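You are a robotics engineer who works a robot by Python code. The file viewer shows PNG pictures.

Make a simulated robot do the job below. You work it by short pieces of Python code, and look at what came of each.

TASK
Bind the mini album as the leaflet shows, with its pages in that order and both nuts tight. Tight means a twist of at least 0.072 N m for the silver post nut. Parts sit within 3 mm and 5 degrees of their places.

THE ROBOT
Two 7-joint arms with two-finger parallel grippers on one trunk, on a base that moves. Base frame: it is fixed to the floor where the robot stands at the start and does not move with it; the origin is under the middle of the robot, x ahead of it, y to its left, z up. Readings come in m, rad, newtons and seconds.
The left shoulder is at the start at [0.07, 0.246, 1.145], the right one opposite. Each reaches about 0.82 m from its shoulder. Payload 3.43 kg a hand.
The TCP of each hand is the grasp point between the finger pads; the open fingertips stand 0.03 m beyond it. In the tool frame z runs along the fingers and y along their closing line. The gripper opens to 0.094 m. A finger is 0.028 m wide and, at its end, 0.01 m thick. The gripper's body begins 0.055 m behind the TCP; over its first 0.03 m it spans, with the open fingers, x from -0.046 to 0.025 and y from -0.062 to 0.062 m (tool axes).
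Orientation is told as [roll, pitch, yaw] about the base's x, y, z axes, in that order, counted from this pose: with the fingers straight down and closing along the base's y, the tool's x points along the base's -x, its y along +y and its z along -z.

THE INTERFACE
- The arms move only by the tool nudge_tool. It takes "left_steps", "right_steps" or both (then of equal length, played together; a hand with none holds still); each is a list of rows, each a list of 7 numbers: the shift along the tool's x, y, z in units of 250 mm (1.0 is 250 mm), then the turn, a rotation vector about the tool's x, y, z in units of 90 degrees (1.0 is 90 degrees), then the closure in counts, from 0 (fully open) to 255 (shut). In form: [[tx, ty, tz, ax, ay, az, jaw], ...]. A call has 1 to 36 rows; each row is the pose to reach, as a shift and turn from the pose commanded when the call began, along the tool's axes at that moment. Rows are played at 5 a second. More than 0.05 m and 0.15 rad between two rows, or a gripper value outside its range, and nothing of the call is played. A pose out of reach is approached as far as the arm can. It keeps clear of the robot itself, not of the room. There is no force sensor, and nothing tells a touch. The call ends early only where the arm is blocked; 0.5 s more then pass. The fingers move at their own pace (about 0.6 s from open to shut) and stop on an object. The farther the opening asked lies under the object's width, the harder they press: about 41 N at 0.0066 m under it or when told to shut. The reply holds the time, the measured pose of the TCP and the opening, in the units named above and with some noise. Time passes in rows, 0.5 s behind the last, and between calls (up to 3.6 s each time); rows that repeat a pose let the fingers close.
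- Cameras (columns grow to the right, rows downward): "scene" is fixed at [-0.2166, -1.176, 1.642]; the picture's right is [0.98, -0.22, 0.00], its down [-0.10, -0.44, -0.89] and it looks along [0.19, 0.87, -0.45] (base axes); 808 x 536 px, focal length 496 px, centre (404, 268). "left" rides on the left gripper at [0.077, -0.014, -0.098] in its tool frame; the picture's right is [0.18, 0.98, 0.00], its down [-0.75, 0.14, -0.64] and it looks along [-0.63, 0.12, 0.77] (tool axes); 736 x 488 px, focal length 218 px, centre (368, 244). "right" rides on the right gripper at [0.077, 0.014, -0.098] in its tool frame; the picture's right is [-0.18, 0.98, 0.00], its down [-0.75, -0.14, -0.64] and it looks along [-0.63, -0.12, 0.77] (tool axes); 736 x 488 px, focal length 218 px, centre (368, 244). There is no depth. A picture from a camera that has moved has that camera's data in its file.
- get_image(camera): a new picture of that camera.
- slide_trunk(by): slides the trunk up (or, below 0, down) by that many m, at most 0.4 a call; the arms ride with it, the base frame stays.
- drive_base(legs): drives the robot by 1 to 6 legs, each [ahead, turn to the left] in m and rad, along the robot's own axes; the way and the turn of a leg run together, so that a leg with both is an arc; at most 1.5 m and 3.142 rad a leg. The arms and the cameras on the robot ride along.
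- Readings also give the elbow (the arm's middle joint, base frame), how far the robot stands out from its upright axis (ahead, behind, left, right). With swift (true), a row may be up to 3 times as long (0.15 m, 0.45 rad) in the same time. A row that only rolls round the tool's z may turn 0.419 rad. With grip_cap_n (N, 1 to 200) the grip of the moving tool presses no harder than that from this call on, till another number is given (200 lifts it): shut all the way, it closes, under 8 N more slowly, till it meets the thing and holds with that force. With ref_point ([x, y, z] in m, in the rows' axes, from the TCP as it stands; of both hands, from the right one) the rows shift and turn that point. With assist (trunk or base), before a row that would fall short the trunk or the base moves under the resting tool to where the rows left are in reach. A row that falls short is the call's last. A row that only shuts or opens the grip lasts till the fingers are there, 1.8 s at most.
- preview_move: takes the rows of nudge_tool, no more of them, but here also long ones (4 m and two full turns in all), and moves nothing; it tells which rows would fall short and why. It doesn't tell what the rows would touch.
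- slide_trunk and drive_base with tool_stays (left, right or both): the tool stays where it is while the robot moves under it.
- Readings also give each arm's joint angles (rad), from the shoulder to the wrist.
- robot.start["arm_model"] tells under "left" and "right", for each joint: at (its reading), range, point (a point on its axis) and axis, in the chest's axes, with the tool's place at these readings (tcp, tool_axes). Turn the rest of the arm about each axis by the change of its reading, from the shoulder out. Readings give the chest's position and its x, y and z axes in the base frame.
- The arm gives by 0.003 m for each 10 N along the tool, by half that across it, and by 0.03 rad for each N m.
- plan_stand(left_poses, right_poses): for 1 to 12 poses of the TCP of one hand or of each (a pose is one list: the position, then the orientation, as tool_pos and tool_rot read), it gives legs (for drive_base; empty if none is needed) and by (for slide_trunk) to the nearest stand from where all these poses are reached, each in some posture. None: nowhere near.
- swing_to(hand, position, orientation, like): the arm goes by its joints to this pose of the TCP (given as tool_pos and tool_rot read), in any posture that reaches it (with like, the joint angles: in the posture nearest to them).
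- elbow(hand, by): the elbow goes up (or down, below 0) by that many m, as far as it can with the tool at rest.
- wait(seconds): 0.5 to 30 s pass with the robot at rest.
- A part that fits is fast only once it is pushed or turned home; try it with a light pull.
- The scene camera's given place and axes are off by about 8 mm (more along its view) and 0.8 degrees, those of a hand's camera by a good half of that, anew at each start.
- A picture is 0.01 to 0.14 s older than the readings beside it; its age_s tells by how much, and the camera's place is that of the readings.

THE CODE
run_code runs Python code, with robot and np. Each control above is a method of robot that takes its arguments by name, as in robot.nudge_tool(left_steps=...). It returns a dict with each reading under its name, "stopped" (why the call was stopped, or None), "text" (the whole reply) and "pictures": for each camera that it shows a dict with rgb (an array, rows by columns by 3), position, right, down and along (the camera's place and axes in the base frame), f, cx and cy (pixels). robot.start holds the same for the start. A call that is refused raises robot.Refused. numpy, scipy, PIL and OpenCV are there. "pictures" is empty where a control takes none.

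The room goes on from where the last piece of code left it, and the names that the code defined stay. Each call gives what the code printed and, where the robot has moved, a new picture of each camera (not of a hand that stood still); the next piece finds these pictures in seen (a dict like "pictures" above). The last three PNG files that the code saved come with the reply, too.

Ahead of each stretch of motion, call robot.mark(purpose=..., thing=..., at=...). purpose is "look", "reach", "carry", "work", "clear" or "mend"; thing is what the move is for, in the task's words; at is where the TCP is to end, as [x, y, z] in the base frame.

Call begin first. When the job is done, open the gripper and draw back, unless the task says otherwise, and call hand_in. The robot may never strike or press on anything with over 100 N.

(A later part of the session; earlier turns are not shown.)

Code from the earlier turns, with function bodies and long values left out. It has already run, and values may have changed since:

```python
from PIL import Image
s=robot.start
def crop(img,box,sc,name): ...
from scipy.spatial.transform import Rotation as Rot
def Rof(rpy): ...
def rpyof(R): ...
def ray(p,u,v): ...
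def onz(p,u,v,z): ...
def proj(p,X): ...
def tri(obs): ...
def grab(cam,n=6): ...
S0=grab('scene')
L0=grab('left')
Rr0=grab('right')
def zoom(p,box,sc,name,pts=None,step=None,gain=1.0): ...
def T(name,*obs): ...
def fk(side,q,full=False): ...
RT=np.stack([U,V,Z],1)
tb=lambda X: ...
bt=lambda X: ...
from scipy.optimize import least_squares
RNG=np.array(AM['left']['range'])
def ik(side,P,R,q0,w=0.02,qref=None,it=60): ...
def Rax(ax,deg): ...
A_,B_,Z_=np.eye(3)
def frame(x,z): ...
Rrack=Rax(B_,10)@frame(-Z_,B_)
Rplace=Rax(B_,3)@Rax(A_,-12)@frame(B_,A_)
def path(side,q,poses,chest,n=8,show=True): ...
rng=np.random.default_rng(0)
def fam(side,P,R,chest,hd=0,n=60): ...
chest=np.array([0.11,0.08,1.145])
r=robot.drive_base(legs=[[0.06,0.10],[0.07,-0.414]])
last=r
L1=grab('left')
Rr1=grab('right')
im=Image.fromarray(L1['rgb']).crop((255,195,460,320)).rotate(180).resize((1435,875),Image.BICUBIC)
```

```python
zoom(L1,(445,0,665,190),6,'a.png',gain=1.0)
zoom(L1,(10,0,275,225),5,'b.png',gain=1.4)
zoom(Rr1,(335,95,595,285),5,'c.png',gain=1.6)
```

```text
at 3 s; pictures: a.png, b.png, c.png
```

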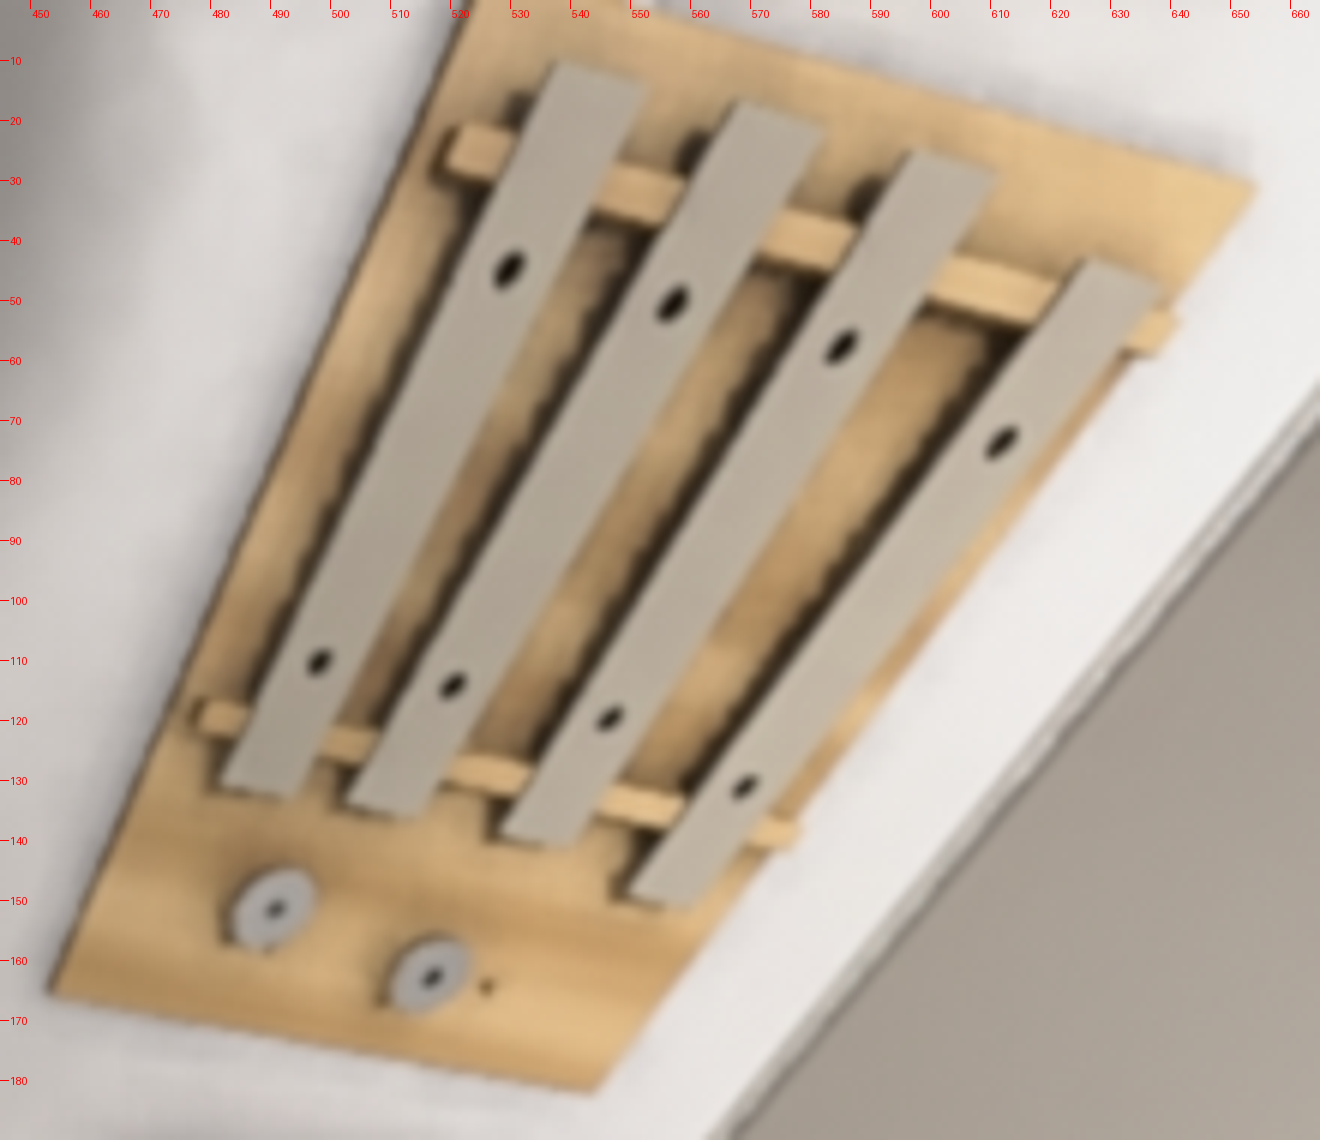

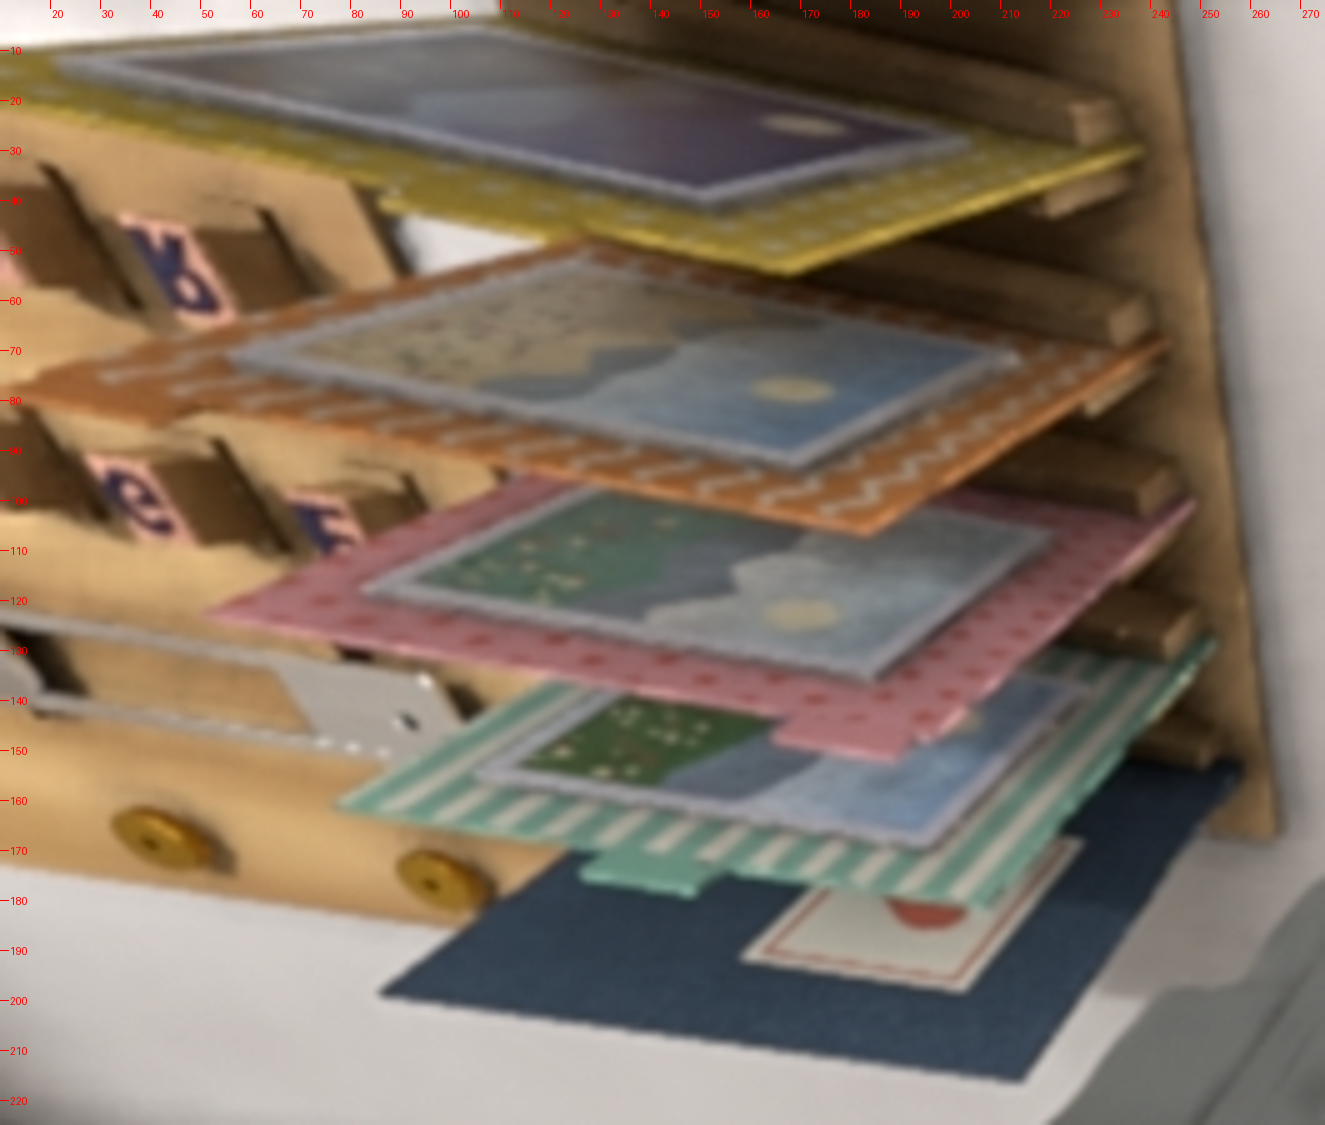

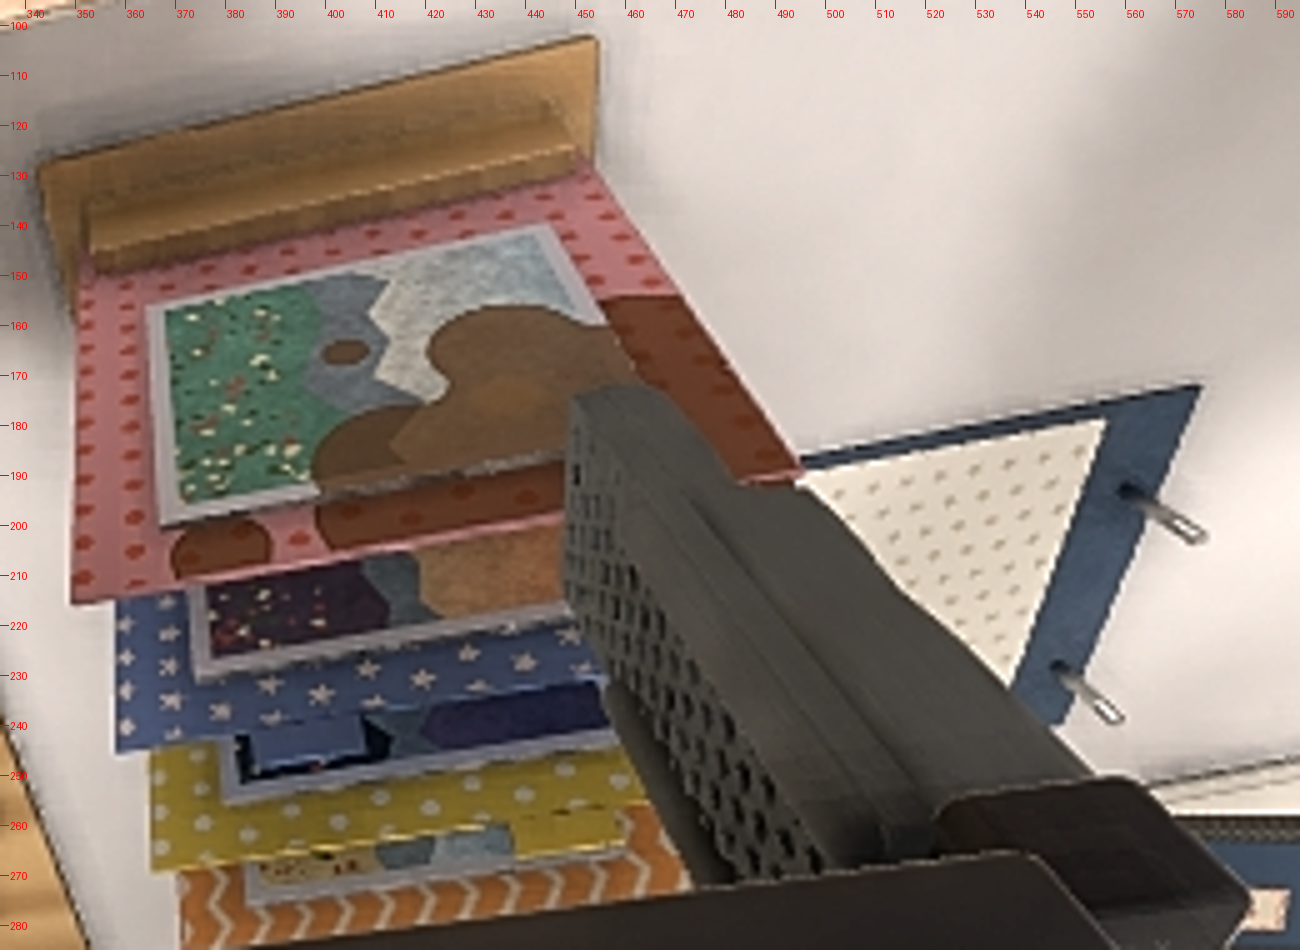

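```python
VIEWS={};OBS=[]
def addview(n,cam,p): VIEWS[n]=(cam,p)
def ob(n,sig=0.5,**kw):
    for k,uv in kw.items():
        OBS[:]=[o for o in OBS if not(o[0]==n and o[1]==k)]
        OBS.append((n,k,np.array(uv,float),sig))
CAL={c:np.zeros(6) for c in('left','right','scene')}
def corr(cam,p,c=None):
    c=CAL[cam] if c is None else c
    Rc=np.stack([p['right'],p['down'],p['along']],1)
    u_,_,vt=np.linalg.svd(Rc);Rc=u_@vt
    q=dict(p);q['position']=p['position']+Rc@c[:3];R2=Rc@Rot.from_rotvec(c[3:]).as_matrix()
    q['right'],q['down'],q['along']=R2.T;return q
def ba(show=True,extra=None):
    global PT
    from collections import Counter
    cnt=Counter(o[1] for o in OBS);names=[k for k in cnt if cnt[k]>1];idx={k:i for i,k in enumerate(names)}
    vs=list(VIEWS);cams=list(CAL)
    X0=np.array([tri([(corr(*VIEWS[o[0]]),*o[2]) for o in OBS if o[1]==k])[0] for k in names])
    per={v:[o for o in OBS if o[0]==v and o[1] in idx] for v in vs}
    def res(x):
        out=[];X=x[18+6*len(vs):].reshape(-1,3)
        for i,c in enumerate(cams):
            k=2 if c=='scene' else 1
            out+=[x[6*i:6*i+3]/(0.003*k),x[6*i+3:6*i+6]/(0.006*k)]
        for j,v in enumerate(vs):
            cam,p=VIEWS[v];i=cams.index(cam);d=x[18+6*j:24+6*j]
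            out+=[d[:3]/0.0003,d[3:]/0.0008]
            if per[v]:
                q=corr(cam,p,x[6*i:6*i+6]+d)
                out.append(((proj(q,X[[idx[o[1]] for o in per[v]]])-np.array([o[2] for o in per[v]]))/np.array([o[3] for o in per[v]])[:,None]).ravel())
        if extra: out.append(extra({k:X[i] for k,i in idx.items()},{c:x[6*i:6*i+6] for i,c in enumerate(cams)}))
        return np.concatenate(out)
    x0=np.r_[np.concatenate([CAL[c] for c in cams]),np.zeros(6*len(vs)),X0.ravel()]
    so=least_squares(res,x0,loss='soft_l1',x_scale=0.003);x=so.x
    for i,c in enumerate(cams):CAL[c]=x[6*i:6*i+6]
    X=x[18+6*len(vs):].reshape(-1,3);PT={k:X[i] for k,i in idx.items()}
    sd=np.sqrt(np.diag(np.linalg.pinv(so.jac.T@so.jac)))
    for i,c in enumerate(cams):print(c,np.round(CAL[c]*1000,1),'sd',np.round(sd[6*i:6*i+6]*1000,1))
    if show:
        for k in names:
            if show is True or k in show:
                print(f'{k:10s}',tb(PT[k]),{o[0]:round(float(np.linalg.norm(proj(corr(*VIEWS[o[0]]),PT[k])-o[2])),1) for o in OBS if o[1]==k})
addview('L0','left',L0);addview('L1','left',L1);addview('R0','right',Rr0);addview('R1','right',Rr1);addview('S','scene',S0)
ob('L0',bnr=(400,142),bnl=(478,190),bfl=(414,258),bfr=(347.5,229.5),cnr=(199.5,121),cnl=(295.5,167.5),cfr=(196.5,191.5),lnr=(201.5,125),lnl=(280.5,163),
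   ytl=(57,119.5),otl=(68,154),gtl=(79,205),vtl=(87.5,236.5),btl=(42,76),stl=(24,21),rfl=(175,184.5))
ob('L0',.25,s1n=(399.8,173.3),s2n=(417.6,182.7),s3n=(435.4,192.6),s1f=(378.6,205.3),s2f=(394.4,212.4),s3f=(412.3,221),s4f=(427.3,232.2),n1=(373.7,229.6),n2=(392.6,241.9))
ob('R0',bnr=(587.5,201),bnl=(681.3,212.5),bfl=(590.5,287.7),s1n=(588.6,227),s2n=(608.5,228.8),s3n=(629.2,231),s4n=(649,237.2),s2f=(577,258),s3f=(597,259.8),s4f=(613.8,264.8),cnr=(397.7,241),lnr=(399.7,243.7),lnl=(460.3,249.8),pnb=(462.3,260.7),pnt=(467.5,271.5),stl=(393.5,264.5),rnr=(298,162),rnl=(395,174))
ob('L1',cnr=(279,75),cnl=(386,96.3),cfl=(370,183),cfr=(285.8,169.5),lnr=(282,79.5),lnl=(369,96.7),lfl=(357.5,178.7),lfr=(287.8,167.5),pnt=(374.7,124.7),pnb=(374.3,120),pft=(366.6,172.7),pfb=(366.3,165.7),
   bnl=(654.5,31),bfl=(544.5,182.5),bfr=(453.5,165.5),ytl=(168,55),otl=(184,107.3),gtl=(207,182.3),vtl=(215,216.5),vtr=(85.5,198.7),ptr=(50.5,123.3),gtr=(77,161),rfl=(265.5,167))
ob('L1',.25,s1n=(529.9,44.9),s1f=(498.2,110.3),s2n=(557.1,50.6),s2f=(520.5,114.2),s3n=(585.2,57.8),s3f=(546.7,119.7),s4n=(612,73.7),s4f=(569.1,131.1),n1=(491,151.5),n2=(517.2,162.8))
ob('R1',cnl=(575.3,171.7),lnl=(556,178.5),pnt=(574.7,202.3),pnb=(560.5,192.7),pft=(558.3,238.5),pfb=(546.5,228.3),str=(349,216),stl=(496,189.5),btr=(357.7,245.5),ytr=(365,269),rnr=(343.5,127.5),rnl=(454.5,102))
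ob('S',.7,bfl=(576.5,267),bfr=(589.5,293.7),n1=(574.3,282.7),n2=(573.6,274.5),stl=(563.5,304),btl=(579.2,307),ytl=(596.3,307.5),otl=(613.5,308.7),gtl=(648,310.3),vtl=(667.3,305),rnr=(542.5,397.5),rnl=(533,357),pnt=(588,311.3),vtr=(694,342),gtr=(671,343),ptr=(651.7,343),btr=(593.7,340),ytr=(613,341),str=(574.5,338.5))
ba()
```

```text
left [-1.7 -0.4  5.4 -4.2  5.4 -3.9] sd [2.7 2.6 3.7 3.9 3.7 3.3]
right [-1.8  6.5 -0.9  2.2  2.7  1.6] sd [2.2 2.5 2.7 3.7 4.3 3.5]
scene [ 4.   1.3 -1.9  6.2  5.6 -0.1] sd [5.3 5.  5.4 3.9 3.9 6.4]
bnr        [0.4217 0.3393 0.8129] {'L0': 0.4, 'R0': 0.4}
bnl        [0.4214 0.5487 0.8117] {'L0': 0.7, 'R0': 0.6, 'L1': 0.7}
bfl        [0.6601 0.5517 0.8114] {'L0': 0.8, 'R0': 0.4, 'L1': 0.5, 'S': 0.3}
bfr        [0.6596 0.3415 0.8117] {'L0': 0.5, 'L1': 0.4, 'S': 0.2}
cnr        [ 0.5708 -0.001   0.8066] {'L0': 0.5, 'R0': 0.2, 'L1': 0.6}
cnl        [0.5689 0.1781 0.8075] {'L0': 0.1, 'L1': 0.3, 'R1': 0.5}
cfr        [0.7301 0.0002 0.8076] {'L0': 0.3, 'L1': 0.3}
lnr        [0.5755 0.0041 0.8095] {'L0': 0.8, 'R0': 0.3, 'L1': 0.8}
lnl        [0.5751 0.1486 0.808 ] {'L0': 0.4, 'R0': 0.9, 'L1': 0.5, 'R1': 0.4}
ytl        [ 0.5565 -0.048   0.9851] {'L0': 0.8, 'L1': 0.8, 'S': 0.3}
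otl        [ 0.5997 -0.0491  0.9842] {'L0': 0.8, 'L1': 0.7, 'S': 0.3}
gtl        [ 0.6843 -0.0534  0.9867] {'L0': 2.5, 'L1': 4.7, 'S': 0.7}
vtl        [ 0.7301 -0.0441  0.9986] {'L0': 0.7, 'L1': 0.6, 'S': 0.3}
btl        [ 0.5139 -0.0492  0.9846] {'L0': 1.0, 'S': 0.4}
stl        [ 0.4699 -0.0485  0.9856] {'L0': 1.4, 'R0': 0.6, 'R1': 0.8, 'S': 2.0}
rfl        [ 0.7297 -0.0388  0.8127] {'L0': 0.2, 'L1': 0.3}
s1n        [0.4691 0.3694 0.8273] {'L0': 0.5, 'R0': 0.5, 'L1': 0.7}
s2n        [0.4678 0.4133 0.8273] {'L0': 0.5, 'R0': 0.6, 'L1': 0.6}
s3n        [0.4675 0.4612 0.8269] {'L0': 0.5, 'R0': 0.7, 'L1': 0.6}
s1f        [0.5529 0.3691 0.8281] {'L0': 0.3, 'L1': 0.4}
s2f        [0.5516 0.4108 0.8272] {'L0': 0.3, 'R0': 0.3, 'L1': 0.4}
s3f        [0.5512 0.4616 0.8267] {'L0': 0.3, 'R0': 0.4, 'L1': 0.4}
s4f        [0.5605 0.5143 0.8266] {'L0': 0.3, 'R0': 0.6, 'L1': 0.4}
n1         [0.6177 0.394  0.8266] {'L0': 0.3, 'L1': 0.4, 'S': 0.4}
n2         [0.6284 0.4564 0.8266] {'L0': 0.4, 'L1': 0.4, 'S': 0.1}
s4n        [0.4768 0.5174 0.8273] {'R0': 0.5, 'L1': 0.5}
pnb        [0.607  0.1651 0.8099] {'R0': 0.8, 'L1': 0.5, 'R1': 0.8}
pnt        [0.6072 0.1651 0.8461] {'R0': 0.4, 'L1': 0.6, 'R1': 0.7, 'S': 0.2}
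rnr        [ 0.4169 -0.2069  0.8136] {'R0': 0.8, 'R1': 0.8, 'S': 0.2}
rnl        [ 0.4172 -0.0397  0.8123] {'R0': 0.4, 'R1': 0.5, 'S': 0.1}
pft        [0.6917 0.166  0.845 ] {'L1': 0.7, 'R1': 0.9}
pfb        [0.6917 0.1652 0.8092] {'L1': 0.6, 'R1': 0.7}
vtr        [ 0.7301 -0.205   0.9983] {'L1': 0.6, 'S': 0.5}
ptr        [ 0.6416 -0.1999  0.9854] {'L1': 0.7, 'S': 0.1}
gtr        [ 0.6834 -0.198   0.9862] {'L1': 0.5, 'S': 0.7}
str        [ 0.4697 -0.1994  0.9865] {'R1': 0.4, 'S': 0.3}
btr        [ 0.5128 -0.1999  0.9856] {'R1': 0.4, 'S': 0.2}
ytr        [ 0.5554 -0.2     0.9848] {'R1': 0.5, 'S': 0.3}
at 3 s; pictures: none, as the robot has not moved
```

```python
# everything below in table coordinates (a ahead, b left, z up)
def meas(side,r=None):
    r=last if r is None else r
    return tb(r[side+'_tool_pos']),RT.T@Rof(r[side+'_tool_rot'])
def chestpose(r=None):
    r=last if r is None else r
    return tb(r['chest position']),RT.T@np.array(r['chest axes']).T
def fkw(side,q):
    c,Rc=chestpose();P,R,pts,_=fk(side,q,True);return c+Rc@P,Rc@R,pts@Rc.T+c
def ikw(side,P,R,q0):
    c,Rc=chestpose();return ik(side,Rc.T@(np.array(P)-c),Rc.T@R,q0)
CMD={sd:meas(sd) for sd in('left','right')};JAW={'left':0,'right':0}
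def jaw(gap): return float(np.clip(255*(1-gap/0.094),0,255))
def mkpath(side,wps,v=0.036,w=0.11,n=None,blend=True):
    """wps: list of (P,R,jaw); returns poses per row, eased at both ends"""
    P0,Rs=CMD[side];K=[(np.array(P0),Rs,JAW[side])]
    for P,R,j in wps: K.append((np.array(K[-1][0] if P is None else P,float),K[-1][1] if R is None else R,K[-1][2] if j is None else j))
    dense=[];cost=[0]
    Ps=[];RV=[];Js=[]
    for a,b in zip(K[:-1],K[1:]):
        rv=Rot.from_matrix(b[1]@a[1].T).as_rotvec();L=max(np.linalg.norm(b[0]-a[0])/v,np.linalg.norm(rv)/w,1e-3)
        m=max(2,int(L*20))
        for t in np.arange(m)/m:
            dense.append((a[0]+(b[0]-a[0])*t,Rot.from_rotvec(rv*t).as_matrix()@a[1],a[2]+(b[2]-a[2])*t));cost.append(cost[-1]+L/m)
    dense.append(K[-1]);cost=np.array(cost)
    N=n or max(1,int(np.ceil(cost[-1]*1.25)))
    tt=np.arange(1,N+1)/N;e=0.2
    ss=np.where(tt<e,tt**2/(2*e*(1-e)),np.where(tt>1-e,1-(1-tt)**2/(2*e*(1-e)),(tt-e/2)/(1-e)))
    out=[]
    for x in ss*cost[-1]:
        i=min(np.searchsorted(cost,x,side='right')-1,len(dense)-2);f=min(1,(x-cost[i])/(cost[i+1]-cost[i]));a,b=dense[i],dense[i+1]
        out.append((a[0]+(b[0]-a[0])*f,Rot.from_rotvec(Rot.from_matrix(b[1]@a[1].T).as_rotvec()*f).as_matrix()@a[1],a[2]+(b[2]-a[2])*f))
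    return out
def torows(side,poses):
    P0,Rs=CMD[side]
    return [[*map(float,Rs.T@(P-P0)/0.25),*map(float,Rot.from_matrix(Rs.T@R).as_rotvec()/(np.pi/2)),int(round(j))] for P,R,j in poses]
def report(r,sides):
    if r['stopped']:print('STOPPED',r['stopped'])
    extra=[l for l in r['text'].split('\n') if not any(l.startswith(k) for k in('time_s','left_','right_','trunk','robot x','stands','chest'))]
    if extra:print(extra)
    for sd in sides:
        P,R=meas(sd,r);print(sd,'P',P,'dP mm',np.round((P-CMD[sd][0])*1000,1),'dR mrad',np.round(Rot.from_matrix(R@CMD[sd][1].T).as_rotvec()*1000),'gap',r[sd+'_finger_gap'],'q',np.round(r[sd+'_joint angles'],2),'elbow',np.round(tb(r[sd+'_elbow']),3))
    print('t',r['time_s'],'chest',tb(r['chest position']))
def play(left=None,right=None,**kw):
    global last
    n=max(len(left or []),len(right or []));a={}
    for sd,ps in(('left',left),('right',right)):
        if ps: ps=ps+[ps[-1]]*(n-len(ps));a[sd+'_steps']=torows(sd,ps)
    r=robot.nudge_tool(**a,**kw);last=r;sides=[]
    for sd,ps in(('left',left),('right',right)):
        if ps: CMD[sd]=(ps[-1][0],ps[-1][1]);JAW[sd]=ps[-1][2];sides.append(sd)
    report(r,sides);return r
def prev(side,poses):
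    r=robot.preview_move(**{side+'_steps':torows(side,poses)});print(r['text']);return r
def swing(side,P,R,like):
    global last
    r=robot.swing_to(hand=side,position=[float(x) for x in bt(P)],orientation=[float(x) for x in rpyof(RT@R)],like=[float(x) for x in like]);last=r
    CMD[side]=(np.array(P,float),R);report(r,[side]);return r
def mark(purpose,thing,P): robot.mark(purpose=purpose,thing=thing,at=[round(float(x),4) for x in bt(P)])
def jsim(side,q0,q1,pts_tool,n=10):
    for t in np.linspace(0,1,n+1):
        P,R,pts=fkw(side,np.array(q0)*(1-t)+np.array(q1)*t)
        print(round(t,1),np.round(P,3),'z',np.round(R[:,2],2),'| pts',*[np.round(P+R@np.array(x),3) for x in pts_tool],'el',np.round(pts[3],2))
print(CMD,chestpose())
Ppre=np.array([0.596,-0.275,0.975])
qA,e=ikw('right',Ppre,Rrack,[1.66,1.23,0.92,1.48,0.71,-1.67,-1.46]);print(qA,e)
jsim('right',last['right_joint angles'],qA,[(0,0,.03),(0.09,0.014,-.098)])
pp=mkpath('right',[([0.5,-0.27,1.07],Rot.from_rotvec(0.5*Rot.from_matrix(Rrack@CMD['right'][1].T).as_rotvec()).as_matrix()@CMD['right'][1],jaw(.05)),(Ppre,Rrack,jaw(.026))])
print(len(pp));prev('right',pp);
```

```text
{'left': (array([0.6016, 0.152 , 1.1634]), array([[-0.9999,  0.0148, -0.001 ],
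       [ 0.0148,  0.9999,  0.002 ],
       [ 0.001 ,  0.002 , -1.    ]])), 'right': (array([ 0.4213, -0.1669,  1.0858]), array([[-0.9999,  0.0158,  0.    ],
       [ 0.0158,  0.9999,  0.001 ],
       [ 0.    ,  0.001 , -1.    ]]))} (array([0.1268, 0.0353, 1.1456]), array([[ 0.9999,  0.0159,  0.0002],
       [-0.0159,  0.9999,  0.0001],
       [-0.0002, -0.0001,  1.    ]]))
[ 1.6834  1.2465  0.9267  1.4585  0.7162 -1.7271 -1.4007] 4.774459080662998e-06
0.0 [ 0.422 -0.168  1.084] z [-0.  0. -1.] | pts [ 0.422 -0.168  1.054] [ 0.333 -0.153  1.183] el [ 0.28 -0.47  1.24]
0.1 [ 0.509 -0.152  1.084] z [ 0.25  0.18 -0.95] | pts [ 0.516 -0.146  1.055] [ 0.398 -0.149  1.158] el [ 0.29 -0.47  1.23]
0.2 [ 0.589 -0.146  1.093] z [ 0.48  0.32 -0.82] | pts [ 0.603 -0.137  1.068] [ 0.463 -0.15   1.138] el [ 0.29 -0.47  1.22]
0.3 [ 0.656 -0.152  1.107] z [ 0.66  0.42 -0.62] | pts [ 0.676 -0.139  1.088] [ 0.523 -0.158  1.12 ] el [ 0.3  -0.47  1.21]
0.4 [ 0.706 -0.165  1.121] z [ 0.77  0.5  -0.4 ] | pts [ 0.729 -0.151  1.108] [ 0.574 -0.173  1.102] el [ 0.3  -0.48  1.2 ]
0.5 [ 0.735 -0.182  1.128] z [ 0.8   0.57 -0.19] | pts [ 0.759 -0.165  1.123] [ 0.611 -0.194  1.081] el [ 0.31 -0.48  1.19]
0.6 [ 0.744 -0.198  1.126] z [ 0.76  0.65 -0.01] | pts [ 0.766 -0.178  1.126] [ 0.632 -0.22   1.055] el [ 0.31 -0.48  1.18]
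0.7 [ 0.732 -0.212  1.109] z [0.64 0.76 0.1 ] | pts [ 0.751 -0.189  1.112] [ 0.637 -0.249  1.022] el [ 0.31 -0.48  1.17]
0.8 [ 0.702 -0.226  1.077] z [0.47 0.87 0.14] | pts [ 0.716 -0.2    1.081] [ 0.626 -0.283  0.982] el [ 0.31 -0.48  1.16]
0.9 [ 0.656 -0.245  1.03 ] z [0.25 0.96 0.1 ] | pts [ 0.663 -0.216  1.033] [ 0.602 -0.323  0.936] el [ 0.31 -0.48  1.15]
1.0 [ 0.596 -0.275  0.975] z [ 0.  1. -0.] | pts [ 0.596 -0.245  0.975] [ 0.567 -0.373  0.889] el [ 0.3  -0.48  1.14]
23
right hand would fall short: row 7, 8, 9, 10, 11, 12, 13, 14, 15, 16, 17, 18, 19, 20, 21, 22, 23 (row 7: joint 4, 7 at its end (1 is at the shoulder); short by 0.011 m and 0.087 rad; another posture of the arm reaches the last pose; with assist the robot looks for a place from which the rows are in reach)
at 3 s; pictures: scene
```

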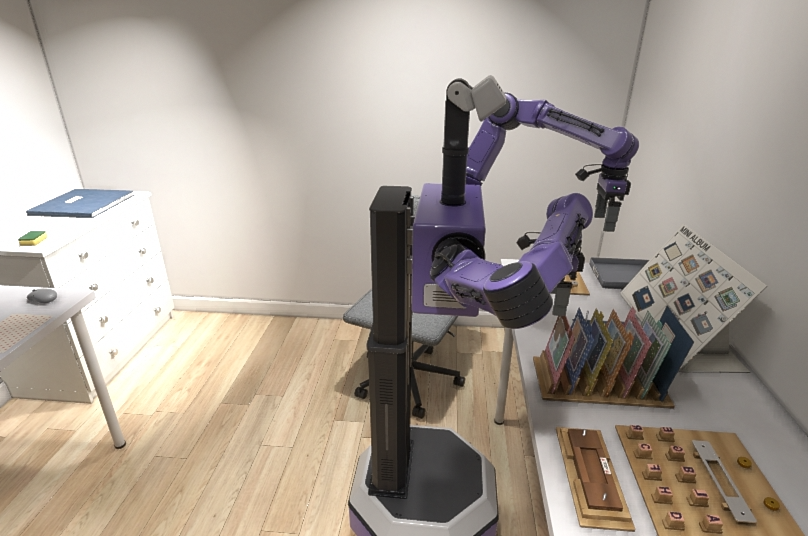

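```python
def jwps(side,q0,q1,j0,j1,n=12,Pend=None,Rend=None,lift=0):
    """waypoints along a joint-space line, blended so that they start at CMD-like start and end exactly at Pend,Rend"""
    out=[]
    for t in np.linspace(0,1,n+1)[1:]:
        P,R,_=fkw(side,np.array(q0)*(1-t)+np.array(q1)*t);u_,_,vt=np.linalg.svd(R)
        out.append((P+lift*np.sin(np.pi*t)*Z_,u_@vt,j0+(j1-j0)*t))
    if Pend is not None: out[-1]=(np.array(Pend,float),Rend,j1)
    return out
Pmid=np.array([0.60,-0.30,1.02])
qA,e=ikw('right',Pmid,Rrack,qA);print(qA)
wps=jwps('right',last['right_joint angles'],qA,0,jaw(.026),Pend=Pmid,Rend=Rrack)
wps=[(P+np.array([-0.05,-0.04,0])*np.sin(np.pi*(i+1)/12),R,j) for i,(P,R,j) in enumerate(wps)]
for w in wps:print(np.round(w[0],3))
Ppre=np.array([0.596,-0.265,0.972])
pr=mkpath('right',wps+[(Ppre,Rrack,None)],w=0.115)
print(len(pr));prev('right',pr);
```

```text
[ 1.7768  1.3013  0.9524  1.4414  0.7142 -1.8049 -1.2406]
[ 0.484 -0.164  1.087]
[ 0.542 -0.168  1.099]
[ 0.594 -0.179  1.116]
[ 0.636 -0.196  1.136]
[ 0.668 -0.216  1.154]
[ 0.687 -0.234  1.167]
[ 0.695 -0.249  1.171]
[ 0.692 -0.26   1.165]
[ 0.681 -0.267  1.145]
[ 0.661 -0.273  1.113]
[ 0.634 -0.283  1.07 ]
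[ 0.6  -0.3   1.02]
32
right hand would fall short: row 18, 19, 20, 21, 22, 23, 24, 25, 26, 27, 28, 29, 30, 31, 32 (row 18: joint 3, 7 at its end (1 is at the shoulder); short by 0.01 m and 0.105 rad; another posture of the arm reaches the last pose; with assist the robot looks for a place from which the rows are in reach)
at 3 s; pictures: scene
```

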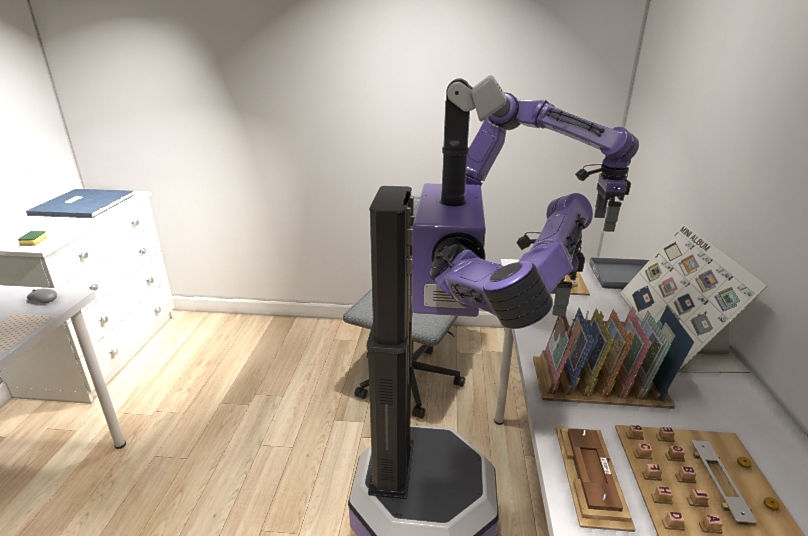

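```python
Pmid=np.array([0.598,-0.29,1.0])
qA,e=ikw('right',Pmid,Rrack,qA)
mark('reach','orange page',[0.596,-0.212,0.969])
swing('right',Pmid,Rrack,qA)
R2=grab('right');addview('R2','right',R2)
```

```text
right P [ 0.5979 -0.2918  0.9994] dP mm [-0.1 -1.8 -0.6] dR mrad [ 1. -3.  1.] gap 0.0937 q [ 1.82  1.27  0.84  1.45  0.75 -1.78 -1.32] elbow [ 0.296 -0.483  1.148]
t 7.7 chest [0.1265 0.0358 1.1407]
at 8 s; pictures: scene, right
```

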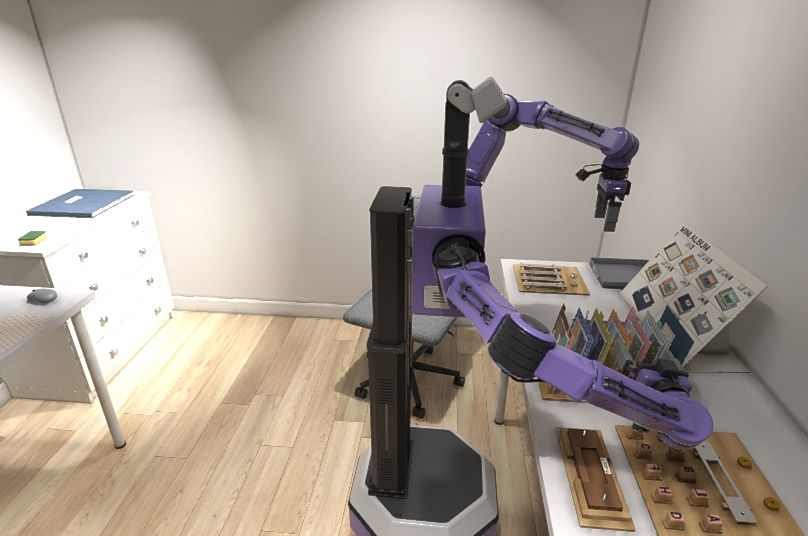

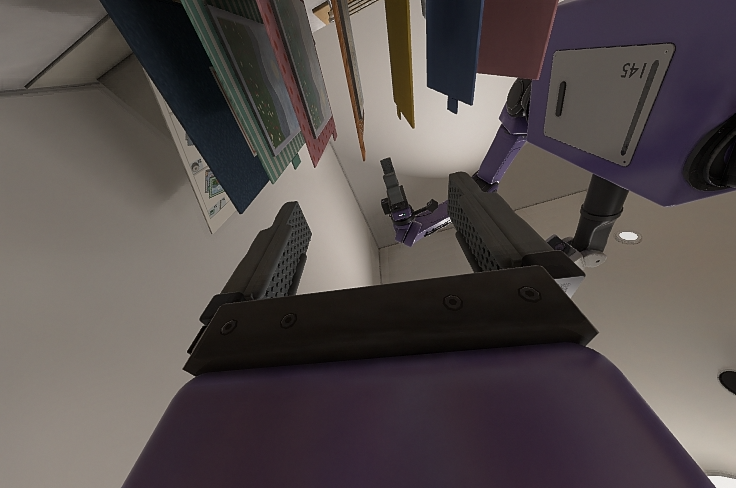

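```python
print(last['text'])
zoom(R2,(215,0,415,225),5.5,'a.png',gain=1.8,pts=[proj(corr('right',R2),PT[k]) for k in('vtr','gtr','ptr','ytr','otl','vtl','ytl')])
zoom(R2,(370,0,570,140),6,'b.png',gain=1.8,pts=[proj(corr('right',R2),PT[k]) for k in('ytr','btr','str','btl','stl','ytl')])
```

```text
time_s: 7.7
left_tool_pos: [0.6191, -0.0417, 1.1634]
left_tool_rot: [0.002, 0.001, -0.329]
left_finger_gap: 0.0939
left_joint angles: [2.791, 0.239, 0.578, 1.632, 0.086, -1.609, 1.072]
left_elbow: [0.4101, 0.2152, 1.4014]
right_tool_pos: [0.4785, -0.4623, 0.9994]
right_tool_rot: [1.579, -1.399, -0.321]
right_finger_gap: 0.0937
right_joint angles: [1.822, 1.267, 0.84, 1.452, 0.749, -1.782, -1.323]
right_elbow: [0.1323, -0.5512, 1.1483]
trunk travel left (down, up): [-0.725, 0.115]
robot x, y, heading: [0.1331, -0.0037, -0.332]
stands out: [0.542, 0.272, 0.371, 0.586]
chest position: [0.1314, -0.0051, 1.1407]
chest axes: [[0.946, -0.3243, -0.0003], [0.3243, 0.946, 0.0002], [0.0002, -0.0003, 1.0]]
at 8 s; pictures: a.png, b.png
```

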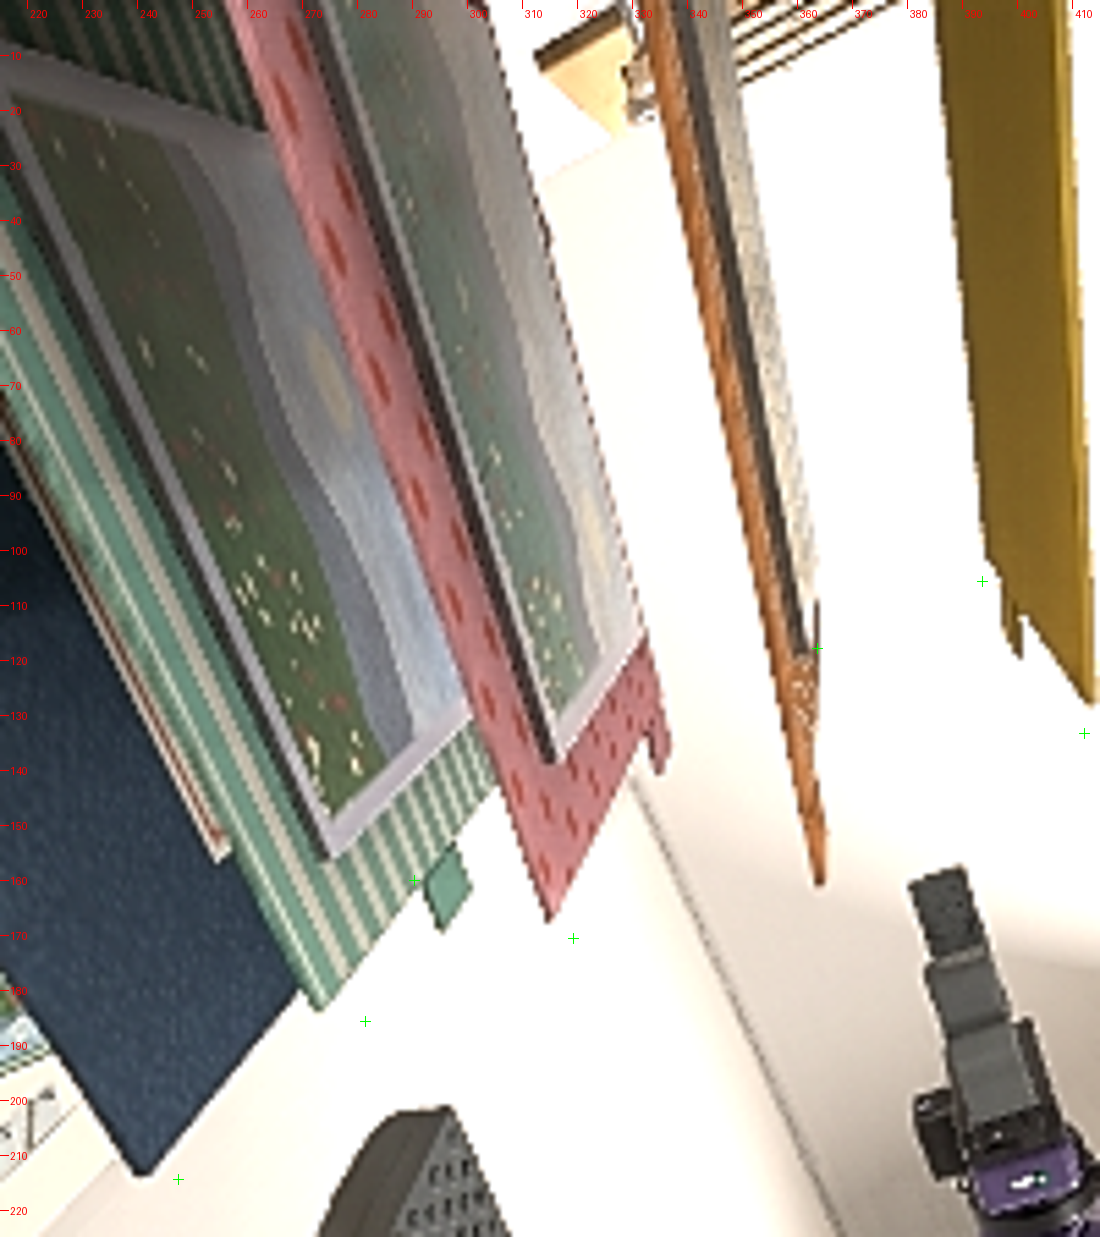

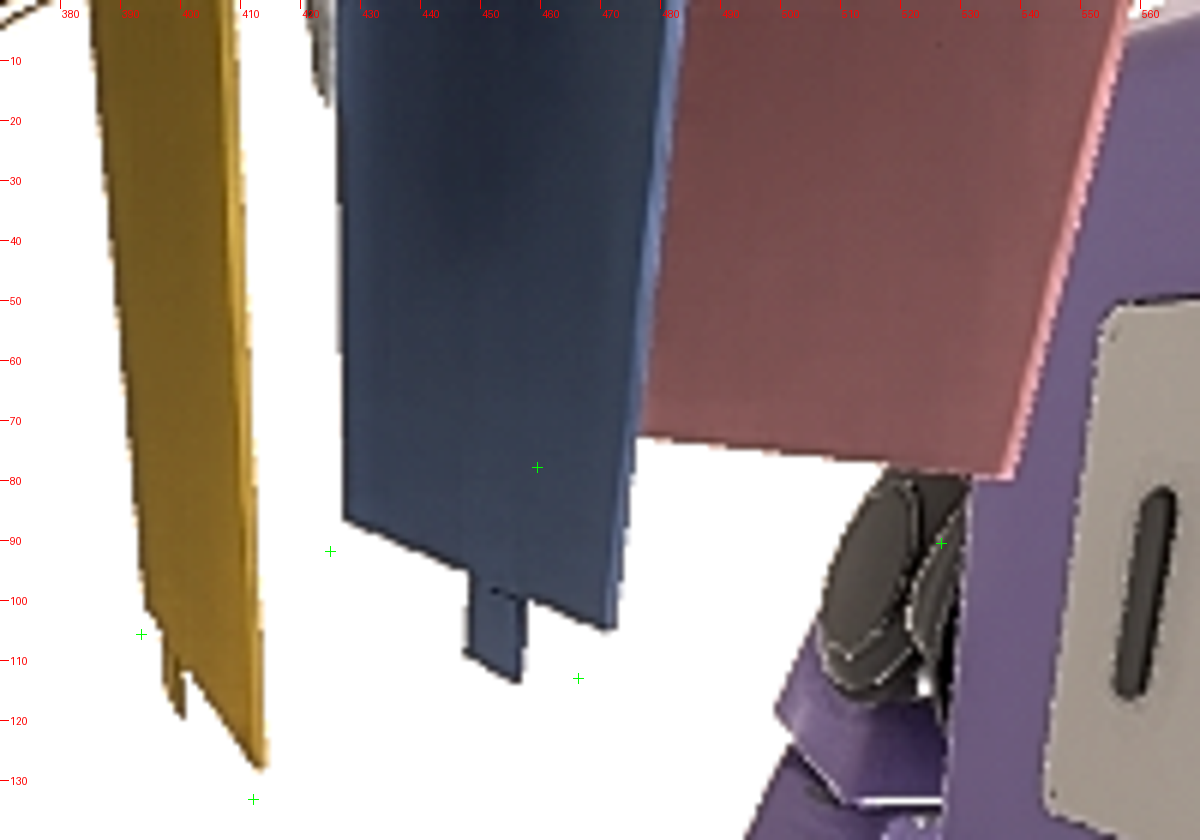

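```python
def two(p,b1,b2,sc,name,gain=2):
    zoom(p,b1,sc,'t1.png',gain=gain);zoom(p,b2,sc,'t2.png',gain=gain)
    a=Image.open('t1.png');b=Image.open('t2.png');im=Image.new('RGB',(a.width+b.width+6,max(a.height,b.height)));im.paste(a,(0,0));im.paste(b,(a.width+6,0));im.save(name)
    import os;os.remove('t1.png');os.remove('t2.png')
two(R2,(210,190,325,340),(435,165,550,315),6,'a.png',gain=2.2)
two(L1,(195,165,315,340),(425,195,565,365),5.5,'b.png',gain=1.8)
```

```text
at 8 s; pictures: a.png, b.png
```

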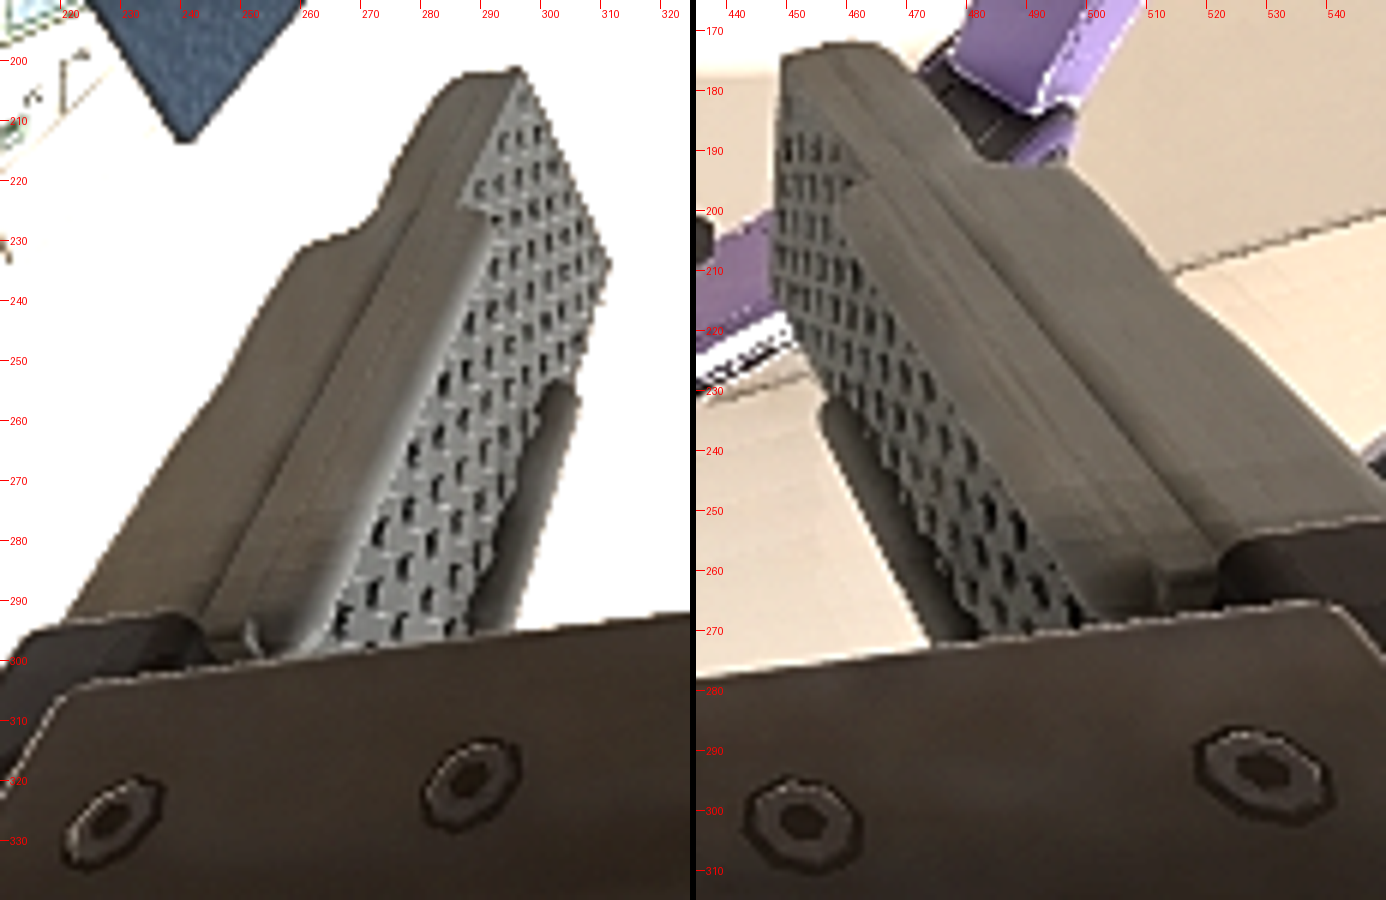

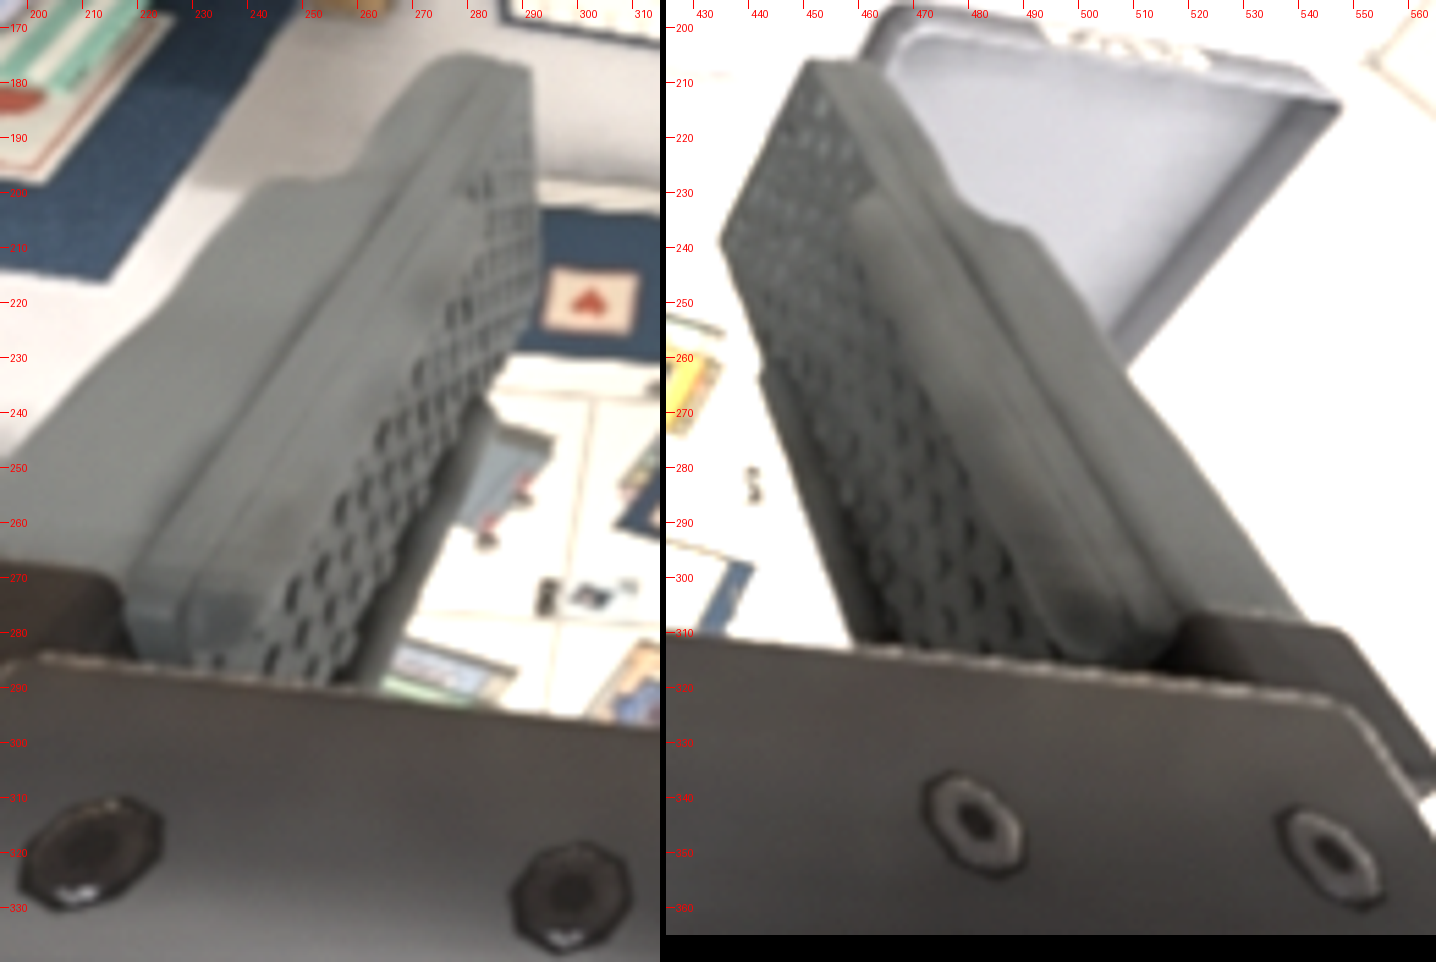

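```python
# nominal camera in tool frame
def camtool(p,P,R):
    return R.T@(p['position']-P),R.T@np.stack([p['right'],p['down'],p['along']],1)
for sd,p in(('left',L0),('right',Rr0)): print(camtool(p,np.array(s[sd+'_tool_pos']),Rof(s[sd+'_tool_rot'])))
print(camtool(R2,np.array(last['right_tool_pos']),Rof(last['right_tool_rot'])))
print(camtool(L1,np.array(last['left_tool_pos']),Rof(last['left_tool_rot'])))
for i in range(4):
    p=robot.get_image(camera='right')['pictures']['right'];print(p['position'],p['along'])
```

```text
(array([ 0.0772, -0.0134, -0.0986]), array([[ 0.1849, -0.7529, -0.6316],
       [ 0.9828,  0.1413,  0.1193],
       [-0.0006, -0.6428,  0.7661]]))
(array([ 0.0754,  0.0135, -0.0985]), array([[-0.1841, -0.7533, -0.6314],
       [ 0.9829, -0.1414, -0.1179],
       [-0.0005, -0.6422,  0.7665]]))
(array([ 0.0763,  0.0143, -0.0978]), array([[-0.1873, -0.7531, -0.6307],
       [ 0.9823, -0.1427, -0.1212],
       [ 0.0014, -0.6422,  0.7665]]))
(array([ 0.0775, -0.0132, -0.099 ]), array([[ 0.1824, -0.7525, -0.6327],
       [ 0.9832,  0.1405,  0.1165],
       [ 0.0013, -0.6435,  0.7655]]))
[ 0.4226 -0.5469  0.9265] [0.4519 0.6585 0.6018]
[ 0.4226 -0.5469  0.9265] [0.4519 0.6585 0.6018]
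[ 0.4226 -0.5469  0.9265] [0.4519 0.6585 0.6018]
[ 0.4226 -0.5469  0.9265] [0.4519 0.6585 0.6018]
at 8 s; pictures: none, as the robot has not moved
```

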